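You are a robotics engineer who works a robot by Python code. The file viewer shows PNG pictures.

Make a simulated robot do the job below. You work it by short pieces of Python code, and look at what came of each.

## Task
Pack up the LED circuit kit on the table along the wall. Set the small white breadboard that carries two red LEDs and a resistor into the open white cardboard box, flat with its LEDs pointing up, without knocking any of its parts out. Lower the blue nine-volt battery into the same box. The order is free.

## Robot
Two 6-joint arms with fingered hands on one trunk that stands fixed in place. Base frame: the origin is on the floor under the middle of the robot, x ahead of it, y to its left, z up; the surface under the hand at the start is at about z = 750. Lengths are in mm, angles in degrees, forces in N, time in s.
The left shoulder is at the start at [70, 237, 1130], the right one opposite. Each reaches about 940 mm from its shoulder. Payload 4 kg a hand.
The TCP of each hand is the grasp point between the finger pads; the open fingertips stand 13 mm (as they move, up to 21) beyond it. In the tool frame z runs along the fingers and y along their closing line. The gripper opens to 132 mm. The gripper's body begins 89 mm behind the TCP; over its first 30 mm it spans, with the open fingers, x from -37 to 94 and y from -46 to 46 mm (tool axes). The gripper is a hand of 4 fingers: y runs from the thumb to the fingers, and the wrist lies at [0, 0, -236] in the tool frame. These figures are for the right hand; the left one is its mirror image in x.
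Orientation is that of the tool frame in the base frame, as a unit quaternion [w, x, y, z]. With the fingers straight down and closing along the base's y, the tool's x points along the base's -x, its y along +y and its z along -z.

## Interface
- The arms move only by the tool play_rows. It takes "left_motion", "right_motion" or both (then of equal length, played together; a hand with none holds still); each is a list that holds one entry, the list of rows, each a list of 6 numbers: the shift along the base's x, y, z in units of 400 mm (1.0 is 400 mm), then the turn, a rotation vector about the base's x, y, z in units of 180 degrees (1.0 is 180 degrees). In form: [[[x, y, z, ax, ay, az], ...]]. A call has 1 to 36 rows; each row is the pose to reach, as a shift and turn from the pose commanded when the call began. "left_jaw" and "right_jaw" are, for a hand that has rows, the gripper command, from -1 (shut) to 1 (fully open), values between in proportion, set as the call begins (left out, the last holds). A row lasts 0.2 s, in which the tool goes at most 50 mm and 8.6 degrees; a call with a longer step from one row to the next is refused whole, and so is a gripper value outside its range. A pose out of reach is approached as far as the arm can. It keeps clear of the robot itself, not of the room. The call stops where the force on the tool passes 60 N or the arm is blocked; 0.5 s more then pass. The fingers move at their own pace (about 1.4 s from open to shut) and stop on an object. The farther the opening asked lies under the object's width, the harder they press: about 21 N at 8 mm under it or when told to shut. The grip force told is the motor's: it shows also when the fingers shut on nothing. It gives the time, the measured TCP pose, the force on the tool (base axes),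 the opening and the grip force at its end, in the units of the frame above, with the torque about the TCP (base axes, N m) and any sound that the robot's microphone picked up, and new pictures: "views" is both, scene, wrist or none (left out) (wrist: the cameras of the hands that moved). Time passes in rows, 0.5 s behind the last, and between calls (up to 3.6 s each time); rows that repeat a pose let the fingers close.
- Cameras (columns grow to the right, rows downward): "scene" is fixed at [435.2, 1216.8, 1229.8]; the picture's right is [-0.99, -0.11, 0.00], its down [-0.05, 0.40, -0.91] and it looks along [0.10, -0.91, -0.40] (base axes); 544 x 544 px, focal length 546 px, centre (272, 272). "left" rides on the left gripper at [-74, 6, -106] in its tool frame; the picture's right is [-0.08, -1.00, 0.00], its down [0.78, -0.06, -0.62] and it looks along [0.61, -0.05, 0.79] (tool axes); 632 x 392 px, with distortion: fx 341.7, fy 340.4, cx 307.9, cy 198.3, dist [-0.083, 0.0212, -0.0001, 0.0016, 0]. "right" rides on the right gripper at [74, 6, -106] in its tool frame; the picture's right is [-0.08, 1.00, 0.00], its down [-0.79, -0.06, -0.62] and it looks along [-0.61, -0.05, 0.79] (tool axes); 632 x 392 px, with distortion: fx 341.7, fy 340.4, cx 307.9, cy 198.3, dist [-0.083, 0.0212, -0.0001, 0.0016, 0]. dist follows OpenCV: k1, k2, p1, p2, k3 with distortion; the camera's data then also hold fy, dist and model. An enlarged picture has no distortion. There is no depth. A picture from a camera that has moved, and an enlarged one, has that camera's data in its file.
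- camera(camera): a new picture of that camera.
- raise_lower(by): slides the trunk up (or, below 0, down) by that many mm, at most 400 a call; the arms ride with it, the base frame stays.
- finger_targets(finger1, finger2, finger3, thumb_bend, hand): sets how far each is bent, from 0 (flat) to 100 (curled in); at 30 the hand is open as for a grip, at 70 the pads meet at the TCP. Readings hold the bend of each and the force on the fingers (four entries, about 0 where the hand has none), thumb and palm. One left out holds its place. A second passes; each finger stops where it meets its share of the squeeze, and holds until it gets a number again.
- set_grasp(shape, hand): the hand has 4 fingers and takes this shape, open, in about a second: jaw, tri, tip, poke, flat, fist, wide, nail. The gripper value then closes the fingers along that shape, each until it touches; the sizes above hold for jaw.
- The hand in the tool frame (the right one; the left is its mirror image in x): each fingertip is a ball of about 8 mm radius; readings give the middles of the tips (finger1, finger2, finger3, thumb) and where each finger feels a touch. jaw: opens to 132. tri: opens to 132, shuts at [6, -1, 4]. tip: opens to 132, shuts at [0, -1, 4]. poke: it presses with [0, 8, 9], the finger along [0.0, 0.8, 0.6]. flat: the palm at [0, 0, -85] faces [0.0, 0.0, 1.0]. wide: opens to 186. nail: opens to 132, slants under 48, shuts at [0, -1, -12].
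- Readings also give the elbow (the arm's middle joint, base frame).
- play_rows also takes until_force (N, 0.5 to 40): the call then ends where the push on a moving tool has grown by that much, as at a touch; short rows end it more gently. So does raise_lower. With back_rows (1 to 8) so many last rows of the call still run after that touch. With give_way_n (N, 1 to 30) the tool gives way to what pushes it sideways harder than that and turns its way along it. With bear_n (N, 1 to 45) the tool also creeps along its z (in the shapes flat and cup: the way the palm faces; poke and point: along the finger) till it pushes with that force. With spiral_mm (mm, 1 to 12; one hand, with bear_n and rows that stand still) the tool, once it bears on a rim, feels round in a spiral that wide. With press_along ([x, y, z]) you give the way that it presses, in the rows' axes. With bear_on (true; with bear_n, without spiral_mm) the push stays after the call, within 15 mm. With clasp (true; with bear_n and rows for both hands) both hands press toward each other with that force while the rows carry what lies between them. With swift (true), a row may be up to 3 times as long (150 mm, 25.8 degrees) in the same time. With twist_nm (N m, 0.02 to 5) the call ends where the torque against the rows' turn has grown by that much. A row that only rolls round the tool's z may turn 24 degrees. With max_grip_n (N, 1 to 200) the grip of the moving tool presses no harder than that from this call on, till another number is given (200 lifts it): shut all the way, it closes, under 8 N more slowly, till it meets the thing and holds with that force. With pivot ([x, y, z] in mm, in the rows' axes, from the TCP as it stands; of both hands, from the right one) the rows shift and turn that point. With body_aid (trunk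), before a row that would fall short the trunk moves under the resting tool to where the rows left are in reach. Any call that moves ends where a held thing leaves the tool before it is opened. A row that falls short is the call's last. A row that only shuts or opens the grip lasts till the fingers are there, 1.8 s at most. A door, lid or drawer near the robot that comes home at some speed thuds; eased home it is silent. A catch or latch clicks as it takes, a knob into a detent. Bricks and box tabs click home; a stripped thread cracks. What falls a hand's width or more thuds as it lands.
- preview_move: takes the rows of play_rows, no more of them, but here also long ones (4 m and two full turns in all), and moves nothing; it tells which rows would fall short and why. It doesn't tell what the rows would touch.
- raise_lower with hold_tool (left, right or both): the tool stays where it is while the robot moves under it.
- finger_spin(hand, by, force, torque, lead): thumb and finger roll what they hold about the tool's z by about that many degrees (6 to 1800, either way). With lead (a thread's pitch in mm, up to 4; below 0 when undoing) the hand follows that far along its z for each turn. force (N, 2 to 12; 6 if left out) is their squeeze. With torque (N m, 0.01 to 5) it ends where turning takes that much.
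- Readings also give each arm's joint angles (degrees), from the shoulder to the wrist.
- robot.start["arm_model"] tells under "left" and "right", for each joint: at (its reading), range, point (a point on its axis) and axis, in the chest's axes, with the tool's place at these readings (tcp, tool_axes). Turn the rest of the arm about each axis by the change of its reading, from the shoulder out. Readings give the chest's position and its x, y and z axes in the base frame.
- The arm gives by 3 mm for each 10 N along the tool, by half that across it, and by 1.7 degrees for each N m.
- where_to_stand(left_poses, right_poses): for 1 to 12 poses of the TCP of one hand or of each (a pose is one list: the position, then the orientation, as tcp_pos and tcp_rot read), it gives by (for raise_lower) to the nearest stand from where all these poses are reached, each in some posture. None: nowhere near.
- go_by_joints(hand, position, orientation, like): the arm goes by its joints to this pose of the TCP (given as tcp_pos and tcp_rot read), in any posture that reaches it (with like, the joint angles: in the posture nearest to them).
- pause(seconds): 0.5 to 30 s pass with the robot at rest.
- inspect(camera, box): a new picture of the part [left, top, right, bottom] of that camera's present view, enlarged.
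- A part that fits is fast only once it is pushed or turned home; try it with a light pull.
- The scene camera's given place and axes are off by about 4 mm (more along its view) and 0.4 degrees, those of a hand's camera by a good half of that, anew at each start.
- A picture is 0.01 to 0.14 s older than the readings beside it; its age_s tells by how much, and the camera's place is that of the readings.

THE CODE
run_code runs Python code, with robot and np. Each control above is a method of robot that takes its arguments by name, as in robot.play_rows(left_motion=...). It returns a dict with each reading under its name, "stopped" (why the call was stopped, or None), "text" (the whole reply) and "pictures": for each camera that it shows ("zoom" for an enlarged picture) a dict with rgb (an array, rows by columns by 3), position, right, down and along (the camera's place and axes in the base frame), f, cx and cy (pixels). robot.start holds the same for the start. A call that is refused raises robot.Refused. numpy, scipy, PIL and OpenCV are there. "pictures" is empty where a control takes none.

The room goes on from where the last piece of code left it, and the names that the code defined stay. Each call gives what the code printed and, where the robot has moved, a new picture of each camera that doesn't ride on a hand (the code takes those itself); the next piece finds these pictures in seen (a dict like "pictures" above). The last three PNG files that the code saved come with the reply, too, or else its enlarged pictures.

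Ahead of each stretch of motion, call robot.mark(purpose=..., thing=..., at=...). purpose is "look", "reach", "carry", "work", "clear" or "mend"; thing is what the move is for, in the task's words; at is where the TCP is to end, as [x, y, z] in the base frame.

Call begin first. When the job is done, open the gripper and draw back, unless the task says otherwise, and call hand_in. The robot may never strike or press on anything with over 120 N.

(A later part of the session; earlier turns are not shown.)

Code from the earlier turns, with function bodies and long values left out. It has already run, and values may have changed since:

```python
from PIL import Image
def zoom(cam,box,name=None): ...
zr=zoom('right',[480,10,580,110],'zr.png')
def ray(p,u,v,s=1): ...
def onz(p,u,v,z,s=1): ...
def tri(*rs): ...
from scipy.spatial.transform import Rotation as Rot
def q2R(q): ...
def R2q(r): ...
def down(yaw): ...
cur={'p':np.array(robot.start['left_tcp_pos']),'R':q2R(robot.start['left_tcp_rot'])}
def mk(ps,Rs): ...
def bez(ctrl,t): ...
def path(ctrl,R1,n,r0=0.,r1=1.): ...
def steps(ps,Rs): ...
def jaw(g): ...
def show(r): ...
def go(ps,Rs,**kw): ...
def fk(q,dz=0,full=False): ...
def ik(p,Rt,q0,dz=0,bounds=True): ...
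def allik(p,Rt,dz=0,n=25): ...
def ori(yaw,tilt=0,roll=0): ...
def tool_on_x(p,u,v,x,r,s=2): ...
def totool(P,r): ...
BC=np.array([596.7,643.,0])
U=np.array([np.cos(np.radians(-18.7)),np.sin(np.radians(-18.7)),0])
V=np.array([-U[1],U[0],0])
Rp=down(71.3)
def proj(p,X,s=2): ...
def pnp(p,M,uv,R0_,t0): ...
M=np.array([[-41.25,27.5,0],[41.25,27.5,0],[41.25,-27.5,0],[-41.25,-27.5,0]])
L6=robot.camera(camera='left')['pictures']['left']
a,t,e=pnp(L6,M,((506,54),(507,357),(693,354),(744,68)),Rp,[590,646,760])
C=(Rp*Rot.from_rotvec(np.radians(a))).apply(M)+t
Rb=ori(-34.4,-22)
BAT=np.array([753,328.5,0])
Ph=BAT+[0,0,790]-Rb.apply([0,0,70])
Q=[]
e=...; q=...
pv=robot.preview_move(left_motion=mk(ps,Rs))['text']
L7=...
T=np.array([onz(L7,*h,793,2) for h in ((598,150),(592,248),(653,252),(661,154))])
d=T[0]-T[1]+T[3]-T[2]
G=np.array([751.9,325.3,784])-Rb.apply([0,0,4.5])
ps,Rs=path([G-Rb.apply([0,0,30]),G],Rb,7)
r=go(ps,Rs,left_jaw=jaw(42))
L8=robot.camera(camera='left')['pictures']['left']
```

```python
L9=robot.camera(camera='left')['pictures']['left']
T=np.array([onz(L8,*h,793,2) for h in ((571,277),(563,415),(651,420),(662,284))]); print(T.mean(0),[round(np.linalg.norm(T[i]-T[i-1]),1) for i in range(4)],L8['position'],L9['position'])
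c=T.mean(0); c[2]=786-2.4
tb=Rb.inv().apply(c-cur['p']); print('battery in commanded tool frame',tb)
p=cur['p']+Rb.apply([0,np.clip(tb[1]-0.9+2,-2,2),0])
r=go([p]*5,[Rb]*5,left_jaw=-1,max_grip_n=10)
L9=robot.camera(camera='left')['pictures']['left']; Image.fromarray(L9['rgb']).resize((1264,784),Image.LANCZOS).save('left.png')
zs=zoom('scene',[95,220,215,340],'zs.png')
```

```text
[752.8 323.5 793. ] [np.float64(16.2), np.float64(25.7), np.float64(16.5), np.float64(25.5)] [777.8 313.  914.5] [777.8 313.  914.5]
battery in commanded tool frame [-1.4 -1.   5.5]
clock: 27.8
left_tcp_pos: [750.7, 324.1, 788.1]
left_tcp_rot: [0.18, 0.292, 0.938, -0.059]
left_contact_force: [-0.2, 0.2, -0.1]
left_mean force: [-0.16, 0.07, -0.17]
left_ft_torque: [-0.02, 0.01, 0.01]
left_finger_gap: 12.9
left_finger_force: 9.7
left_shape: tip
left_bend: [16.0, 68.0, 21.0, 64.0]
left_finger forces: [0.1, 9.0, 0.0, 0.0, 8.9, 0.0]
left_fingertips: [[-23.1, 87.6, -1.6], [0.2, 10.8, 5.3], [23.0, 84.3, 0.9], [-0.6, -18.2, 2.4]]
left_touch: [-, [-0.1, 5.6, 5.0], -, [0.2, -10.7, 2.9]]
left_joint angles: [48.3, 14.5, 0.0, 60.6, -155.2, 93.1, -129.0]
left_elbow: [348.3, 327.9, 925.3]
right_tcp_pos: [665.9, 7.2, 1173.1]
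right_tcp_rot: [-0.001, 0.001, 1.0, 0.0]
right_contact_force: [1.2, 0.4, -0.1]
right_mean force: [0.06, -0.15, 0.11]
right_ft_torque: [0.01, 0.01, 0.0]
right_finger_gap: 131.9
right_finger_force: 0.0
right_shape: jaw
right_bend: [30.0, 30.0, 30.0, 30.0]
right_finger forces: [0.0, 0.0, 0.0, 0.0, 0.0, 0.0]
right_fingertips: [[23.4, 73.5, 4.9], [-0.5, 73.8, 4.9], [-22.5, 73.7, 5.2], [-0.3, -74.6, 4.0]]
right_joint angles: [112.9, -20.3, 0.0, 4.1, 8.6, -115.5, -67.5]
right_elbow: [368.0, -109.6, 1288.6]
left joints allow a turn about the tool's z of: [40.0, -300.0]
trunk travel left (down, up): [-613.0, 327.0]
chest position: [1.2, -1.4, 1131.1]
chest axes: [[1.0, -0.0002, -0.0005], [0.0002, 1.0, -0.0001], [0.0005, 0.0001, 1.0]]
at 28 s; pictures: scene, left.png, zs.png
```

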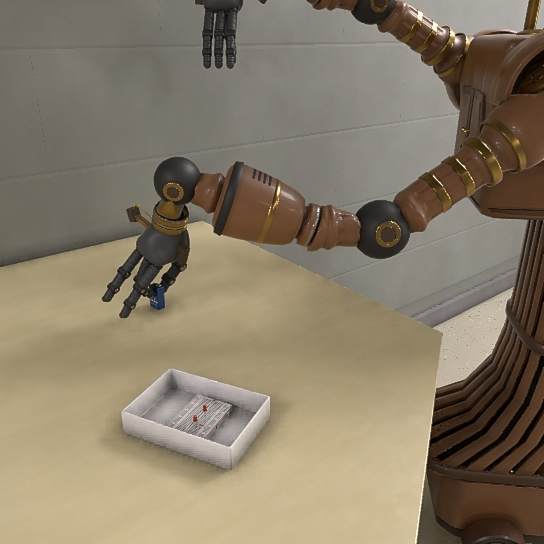

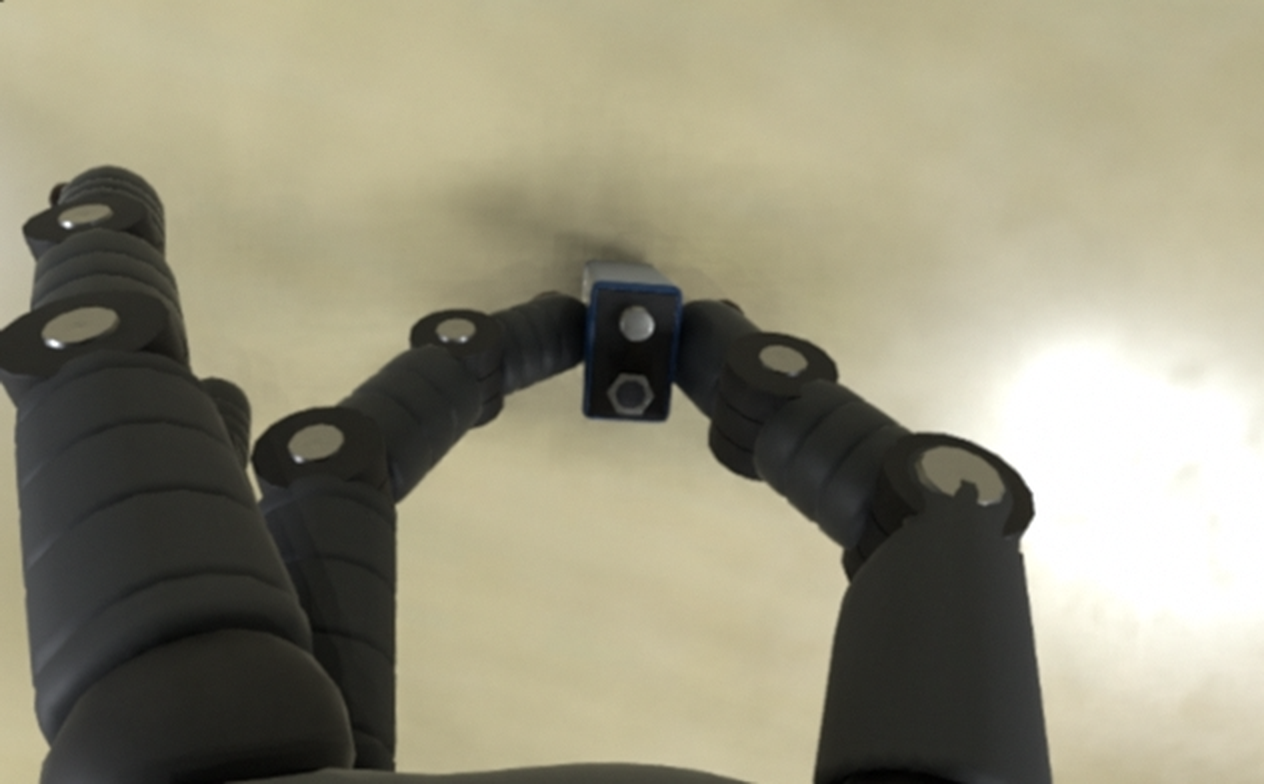

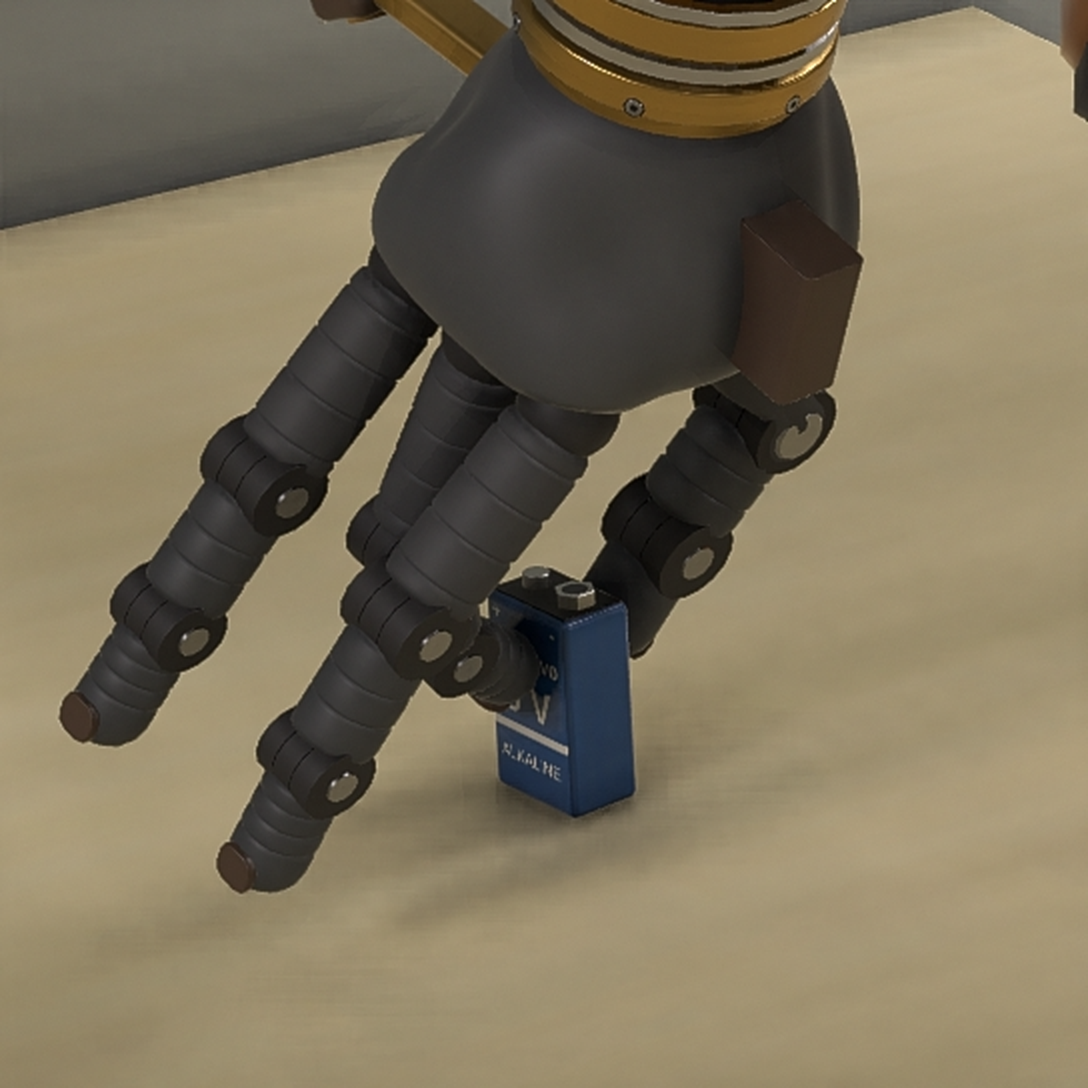

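```python
Rq=ori(-18.7,-22); P2=BC+49.5*U+2*V+[0,0,834]
ps,Rs=path([cur['p']+[0,0,85],P2+[15,-60,45],P2],Rq,16,r0=0.1)
print(steps(ps,Rs)); print(np.array(ps))
pv=robot.preview_move(left_motion=mk(ps,Rs))['text']; print(pv)
if pv.startswith('every row'):
    robot.mark(purpose='carry',thing='blue nine-volt battery',at=[float(P2[0]),float(P2[1]),790.])
    r=go(ps,Rs)
    L10=robot.camera(camera='left')['pictures']['left']; Image.fromarray(L10['rgb']).resize((1264,784),Image.LANCZOS).save('left.png')
    zs=zoom('scene',[95,300,285,490],'zs.png')
```

```text
(np.float64(34.640904243679095), np.float64(1.3979140816405322))
[[750.5 326.5 791.6]
 [749.8 328.5 801.4]
 [746.9 336.2 815.5]
 [741.  351.9 829.8]
 [732.6 374.4 841.7]
 [722.5 401.9 850.8]
 [711.2 432.7 857.1]
 [699.5 465.  860.7]
 [687.8 497.6 861.8]
 [676.7 529.  860.7]
 [666.7 557.9 857.6]
 [658.2 583.  852.8]
 [651.7 603.2 846.9]
 [647.3 617.8 840.8]
 [644.9 626.3 835.9]
 [644.2 629.  834. ]]
every row is in reach
left fingertips at the last pose, as now bent (base frame): [[692.0, 705.0, 843.0], [650.0, 638.0, 829.0], [651.0, 714.0, 824.0], [640.0, 611.0, 832.0]]
clock: 31.6
left_tcp_pos: [645.5, 628.5, 834.5]
left_tcp_rot: [0.187, 0.159, 0.969, -0.034]
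left_contact_force: [0.4, -0.1, 0.0]
left_ft_torque: [0.0, -0.01, 0.02]
left_finger_gap: 12.8
left_finger_force: 10.5
left_shape: tip
left_bend: [27.0, 68.0, 27.0, 64.0]
left_finger forces: [0.0, 8.8, 0.0, 0.0, 9.0, 0.1]
left_fingertips: [[-22.5, 76.9, 4.1], [0.2, 10.8, 5.3], [22.7, 76.9, 3.6], [-0.6, -18.2, 2.4]]
left_touch: [-, [-0.3, 6.7, 5.0], -, [0.4, -10.7, 3.0]]
left_joint angles: [45.2, 46.2, 0.0, 54.6, -132.4, 91.4, -132.0]
left_elbow: [267.4, 497.5, 979.3]
right_tcp_pos: [666.0, 7.3, 1171.6]
right_tcp_rot: [-0.001, 0.001, 1.0, 0.0]
right_contact_force: [-0.7, 0.1, 0.2]
right_ft_torque: [0.0, 0.0, 0.01]
right_finger_gap: 131.9
right_finger_force: 0.1
right_shape: jaw
right_bend: [30.0, 30.0, 30.0, 30.0]
right_finger forces: [0.1, 0.1, 0.1, 0.1, 0.0, 0.0]
right_fingertips: [[23.4, 73.5, 4.9], [-0.5, 73.8, 4.9], [-22.5, 73.7, 5.2], [-0.3, -74.6, 4.0]]
right_joint angles: [112.9, -20.3, 0.0, 4.1, 8.6, -115.5, -67.5]
right_elbow: [366.2, -110.2, 1289.8]
left joints allow a turn about the tool's z of: [40.0, -300.0]
trunk travel left (down, up): [-613.0, 327.0]
chest position: [1.2, -1.3, 1131.1]
chest axes: [[1.0, -0.0002, -0.0004], [0.0002, 1.0, -0.0002], [0.0004, 0.0002, 1.0]]
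at 32 s; pictures: scene, left.png, zs.png
```

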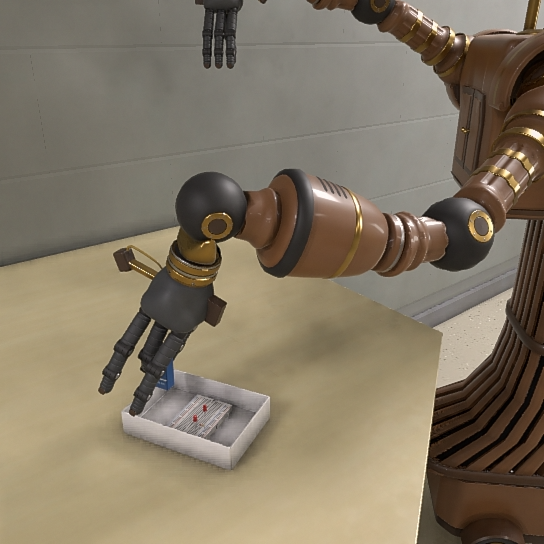

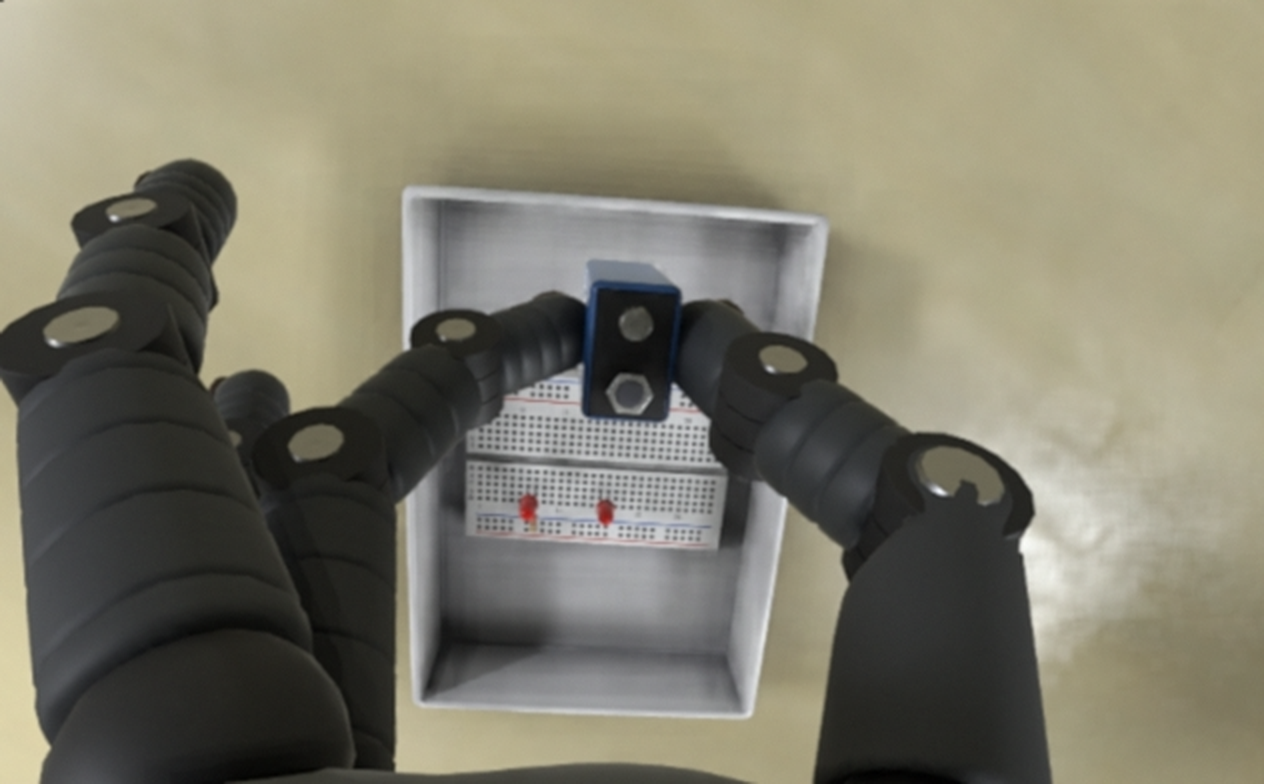

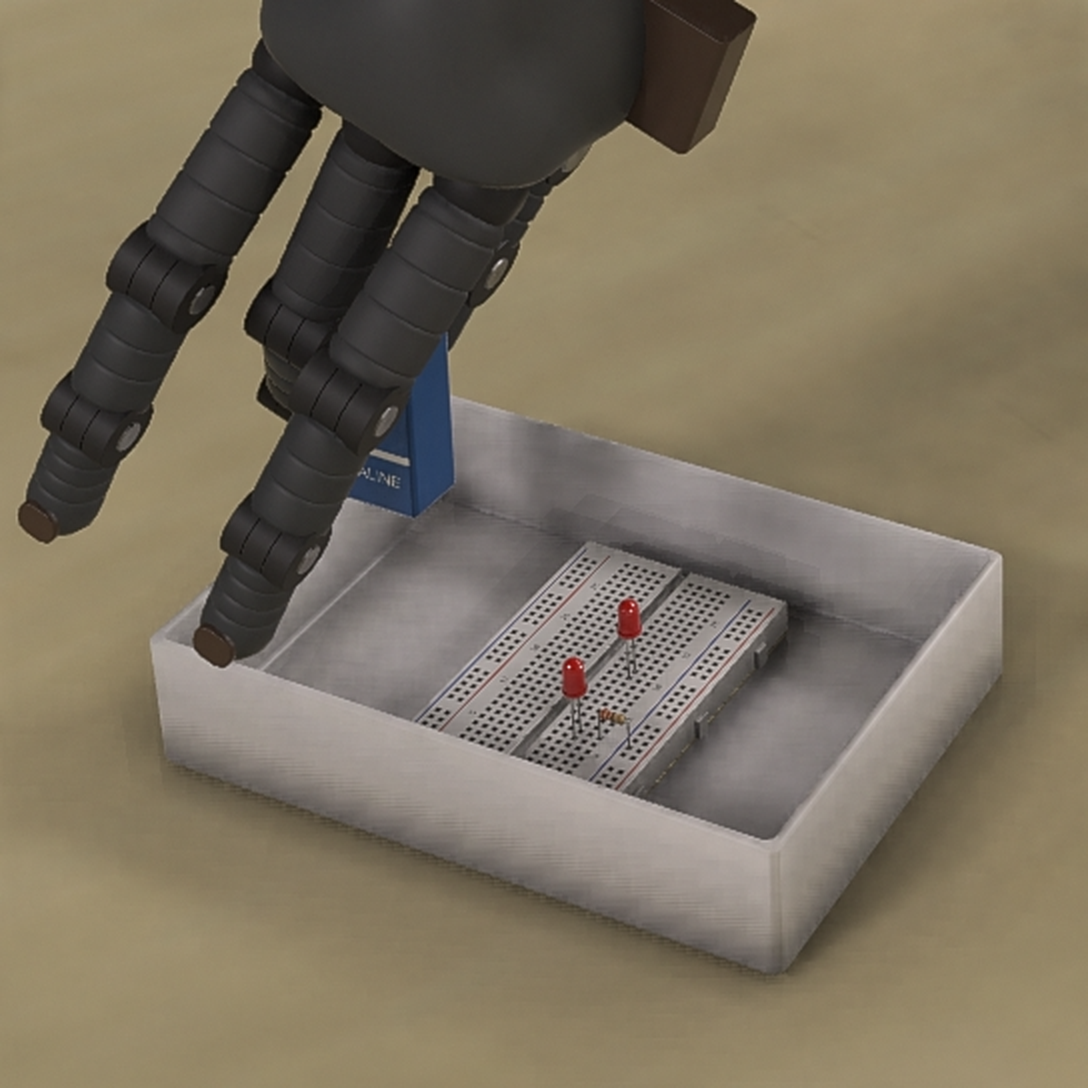

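```python
W=np.array([onz(L10,*h,782.5,2) for h in ((413,196),(817,225),(747,712),(421,701))]); print((W-BC)@U,(W-BC)@V)
T=np.array([onz(L10,*h,793+46.4,2) for h in ((593,281),(582,417),(669,422),(682,287))]); print((T-BC)@U,(T-BC)@V)
p0=cur['p'].copy(); sh=-1.5*U+2*V
zz=(831,826,821,816,811,806,801,797,794,792,790.5,789,787.5,786)
ps=[np.r_[(p0+sh*min(1,(i+1)/4))[:2],z] for i,z in enumerate(zz)]
r=go(ps,[Rq]*len(ps),until_force=2.5)
L11=robot.camera(camera='left')['pictures']['left']; Image.fromarray(L11['rgb']).resize((1264,784),Image.LANCZOS).save('left.png')
zs=zoom('scene',[95,320,265,490],'zs.png')
```

```text
[ 76.9  77.  -76.8 -77.5] [ 51.5 -51.9 -53.5  51.4]
[64.9 39.5 39.5 65. ] [  5.4   5.8 -10.5 -10.5]
clock: 34.7
left_tcp_pos: [644.1, 630.1, 792.0]
left_tcp_rot: [0.186, 0.16, 0.969, -0.034]
left_contact_force: [-0.5, -0.3, 0.7]
left_ft_torque: [-0.02, -0.02, 0.0]
left_finger_gap: 13.4
left_finger_force: 10.4
left_shape: tip
left_bend: [27.0, 68.0, 27.0, 64.0]
left_finger forces: [0.0, 9.5, 0.1, 0.1, 9.6, 0.0]
left_fingertips: [[-22.5, 76.9, 4.1], [0.2, 10.8, 5.3], [22.7, 76.9, 3.6], [-0.6, -18.2, 2.4]]
left_touch: [-, [-0.6, 6.3, 4.9], -, [-0.5, -10.6, 2.4]]
left_joint angles: [43.0, 45.1, 0.0, 51.2, -132.3, 86.6, -134.4]
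left_elbow: [266.0, 490.2, 966.5]
right_tcp_pos: [666.5, 6.9, 1171.1]
right_tcp_rot: [-0.001, 0.001, 1.0, 0.0]
right_contact_force: [0.0, 0.3, -0.2]
right_ft_torque: [0.0, -0.06, 0.0]
right_finger_gap: 131.9
right_finger_force: 0.0
right_shape: jaw
right_bend: [30.0, 30.0, 30.0, 30.0]
right_finger forces: [0.0, 0.0, 0.1, 0.1, 0.0, 0.0]
right_fingertips: [[23.4, 73.5, 4.9], [-0.5, 73.8, 4.9], [-22.5, 73.7, 5.2], [-0.3, -74.6, 4.0]]
right_joint angles: [113.0, -20.3, 0.0, 3.8, 8.6, -115.3, -67.5]
right_elbow: [368.7, -114.7, 1290.8]
left joints allow a turn about the tool's z of: [30.0, -300.0]
trunk travel left (down, up): [-613.0, 327.0]
chest position: [1.3, -1.5, 1131.1]
chest axes: [[1.0, 0.0, -0.0004], [0.0, 1.0, 0.0], [0.0004, 0.0, 1.0]]
stopped in row 13 (left hand): the force on the tool changed by as much as was asked; the commanded pose now lies on the row's line, as far along as the tool got
at 35 s; pictures: scene, left.png, zs.png
```

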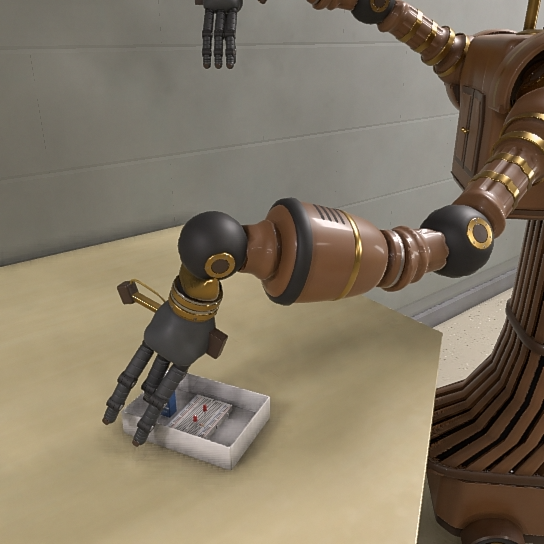

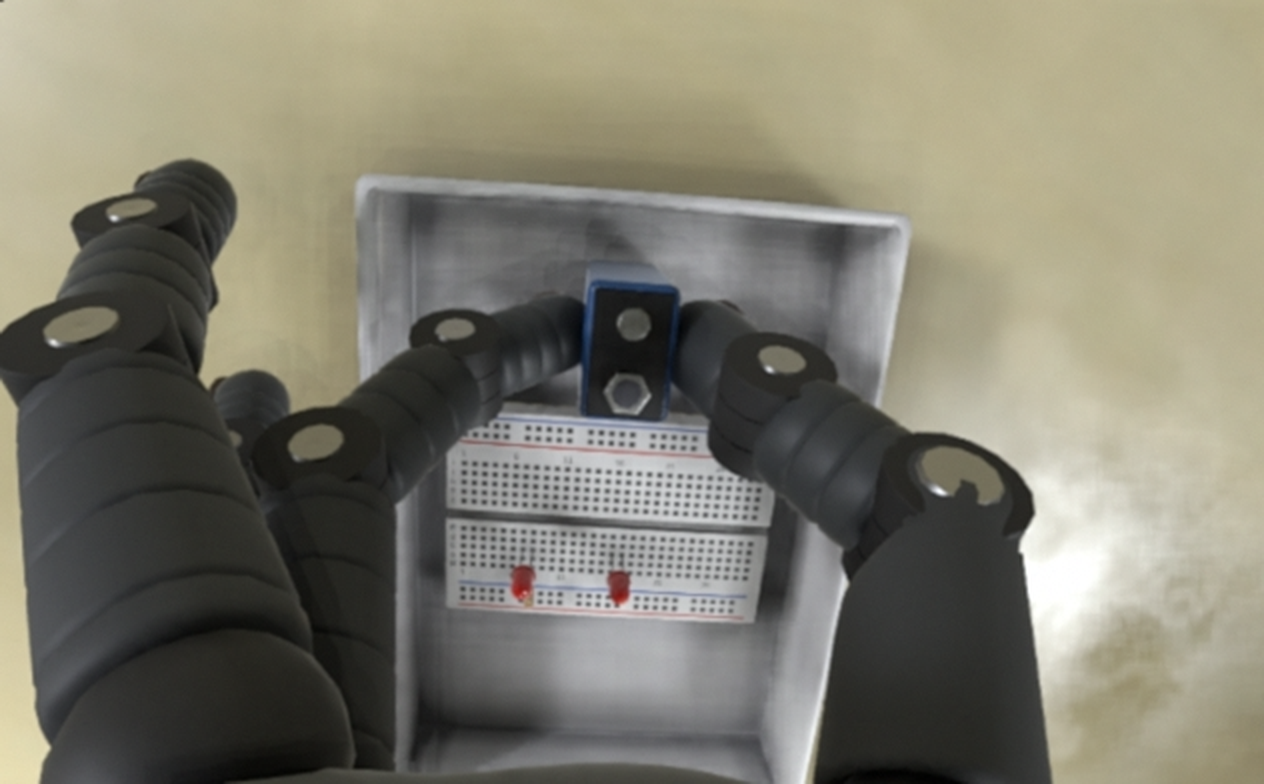

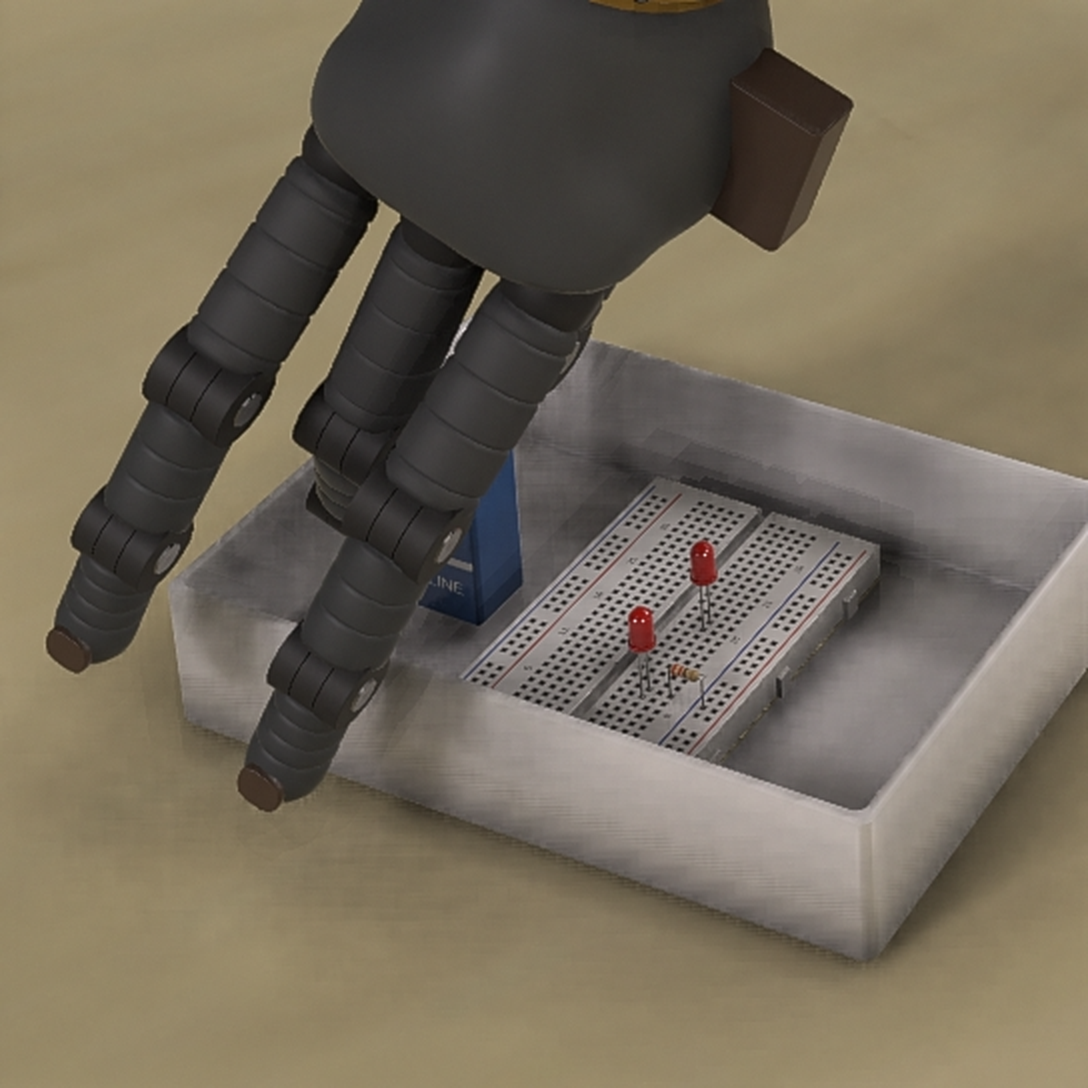

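```python
p0=cur['p'].copy(); Rr=cur['R']
Pend=np.array([590,640,930.])
robot.mark(purpose='clear',thing='blue nine-volt battery',at=[float(v) for v in Pend])
dzs=(-0.8,-0.8,-0.8,0,4,12,24,38)
r=go([p0+[0,0,d]-U*max(d,0)*0.15 for d in dzs],[Rr]*len(dzs),left_jaw=jaw(42))
if not r['stopped']:
    ps,Rs=path([cur['p']+[-8,2,45],Pend],Rr,7)
    pv=robot.preview_move(left_motion=mk(ps,Rs))['text']; print(pv)
    if pv.startswith('every row'): r=go(ps,Rs,left_jaw=1)
L12=robot.camera(camera='left')['pictures']['left']; Image.fromarray(L12['rgb']).resize((1264,784),Image.LANCZOS).save('left.png')
zs=zoom('scene',[115,340,280,505],'zs.png')
```

```text
clock: 37.8
left_tcp_pos: [638.0, 632.4, 829.2]
left_tcp_rot: [0.187, 0.158, 0.969, -0.033]
left_contact_force: [0.5, 0.1, -0.1]
left_ft_torque: [0.02, -0.01, 0.02]
left_finger_gap: 42.0
left_finger_force: 0.0
left_shape: tip
left_bend: [2.0, 57.0, 1.0, 57.0]
left_finger forces: [0.0, 0.0, 0.0, 0.0, 0.1, 0.0]
left_fingertips: [[-23.0, 101.0, -9.9], [0.2, 29.6, 6.2], [23.1, 103.1, -12.4], [0.9, -31.4, 3.0]]
left_joint angles: [44.0, 47.1, 0.0, 54.9, -131.2, 90.9, -132.3]
left_elbow: [261.5, 499.0, 975.9]
right_tcp_pos: [667.7, 6.6, 1172.4]
right_tcp_rot: [-0.001, 0.001, 1.0, 0.0]
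right_contact_force: [-0.7, 0.5, 0.3]
right_ft_torque: [0.02, 0.02, 0.02]
right_finger_gap: 131.9
right_finger_force: 0.0
right_shape: jaw
right_bend: [30.0, 30.0, 30.0, 30.0]
right_finger forces: [0.1, 0.1, 0.0, 0.0, 0.0, 0.1]
right_fingertips: [[23.4, 73.5, 4.9], [-0.5, 73.8, 4.9], [-22.5, 73.7, 5.2], [-0.3, -74.6, 4.0]]
right_joint angles: [113.0, -20.3, 0.0, 3.8, 8.6, -115.3, -67.5]
right_elbow: [368.7, -114.7, 1290.8]
left joints allow a turn about the tool's z of: [40.0, -300.0]
trunk travel left (down, up): [-613.0, 327.0]
chest position: [0.8, -1.3, 1131.1]
chest axes: [[1.0, -0.0002, -0.0001], [0.0002, 1.0, -0.0002], [0.0001, 0.0002, 1.0]]
every row is in reach
left fingertips at the last pose, as now bent (base frame): [[638.0, 731.0, 946.0], [601.0, 667.0, 923.0], [598.0, 746.0, 932.0], [581.0, 611.0, 926.0]]
clock: 39.8
left_tcp_pos: [589.0, 641.3, 929.5]
left_tcp_rot: [0.187, 0.159, 0.969, -0.033]
left_contact_force: [0.2, 0.6, -0.1]
left_ft_torque: [-0.03, 0.03, 0.0]
left_finger_gap: 132.0
left_finger_force: 0.1
left_shape: tip
left_bend: [2.0, 29.0, 1.0, 25.0]
left_finger forces: [0.0, 0.0, 0.1, 0.0, 0.0, 0.0]
left_fingertips: [[-23.0, 101.0, -9.9], [0.0, 74.0, 5.0], [23.1, 103.1, -12.4], [0.2, -75.6, 4.4]]
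left_joint angles: [42.0, 57.3, 0.0, 68.2, -120.6, 100.8, -124.6]
left_elbow: [221.2, 538.9, 1007.6]
right_tcp_pos: [668.0, 7.3, 1170.3]
right_tcp_rot: [-0.001, 0.0, 1.0, 0.0]
right_contact_force: [0.1, 0.0, -0.6]
right_ft_torque: [0.0, 0.06, 0.01]
right_finger_gap: 131.9
right_finger_force: 0.0
right_shape: jaw
right_bend: [30.0, 30.0, 30.0, 30.0]
right_finger forces: [0.1, 0.1, 0.0, 0.0, 0.0, 0.1]
right_fingertips: [[23.4, 73.5, 4.9], [-0.5, 73.8, 4.9], [-22.5, 73.7, 5.2], [-0.3, -74.6, 4.0]]
right_joint angles: [112.8, -20.3, 0.0, 4.1, 8.6, -115.4, -67.5]
right_elbow: [368.6, -113.6, 1289.3]
left joints allow a turn about the tool's z of: [40.0, -290.0]
trunk travel left (down, up): [-613.0, 327.0]
chest position: [1.2, 1.0, 1130.2]
chest axes: [[1.0, 0.0012, -0.0014], [-0.0012, 1.0, 0.0], [0.0014, 0.0, 1.0]]
at 40 s; pictures: scene, left.png, zs.png
```

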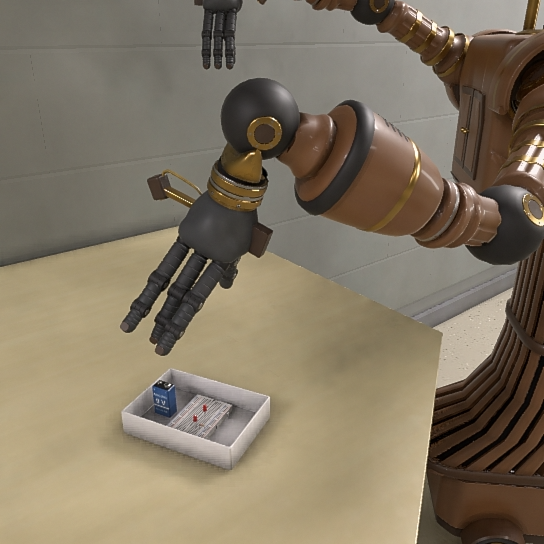

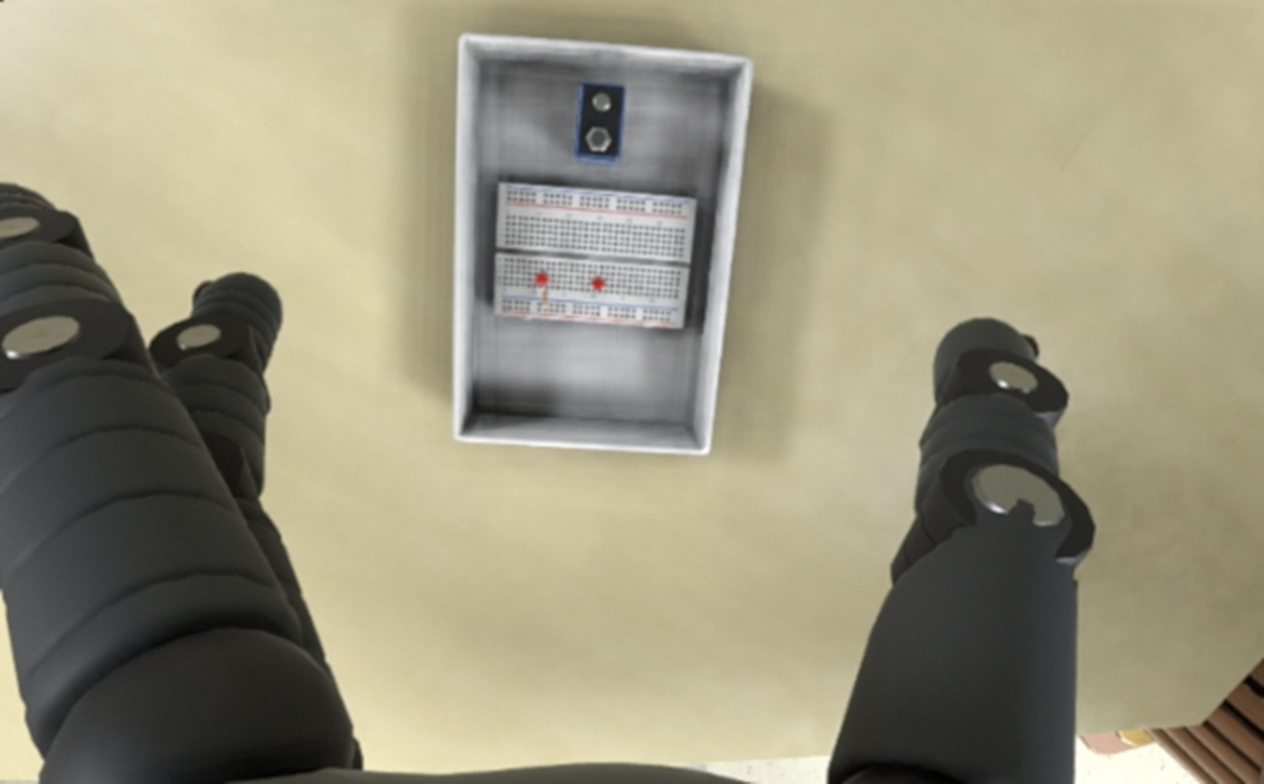

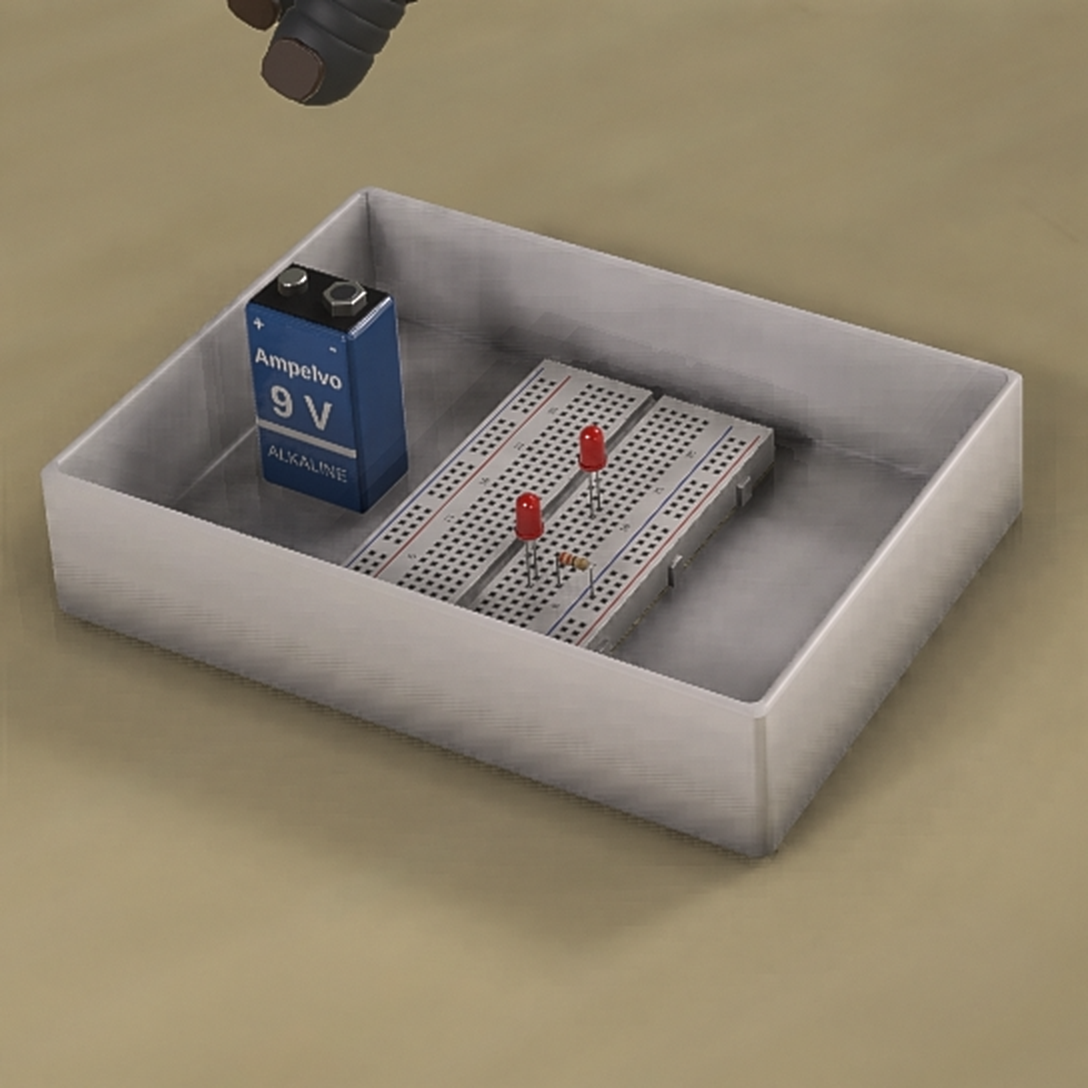

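Request:
hand_in()

```text
Handed in.
```

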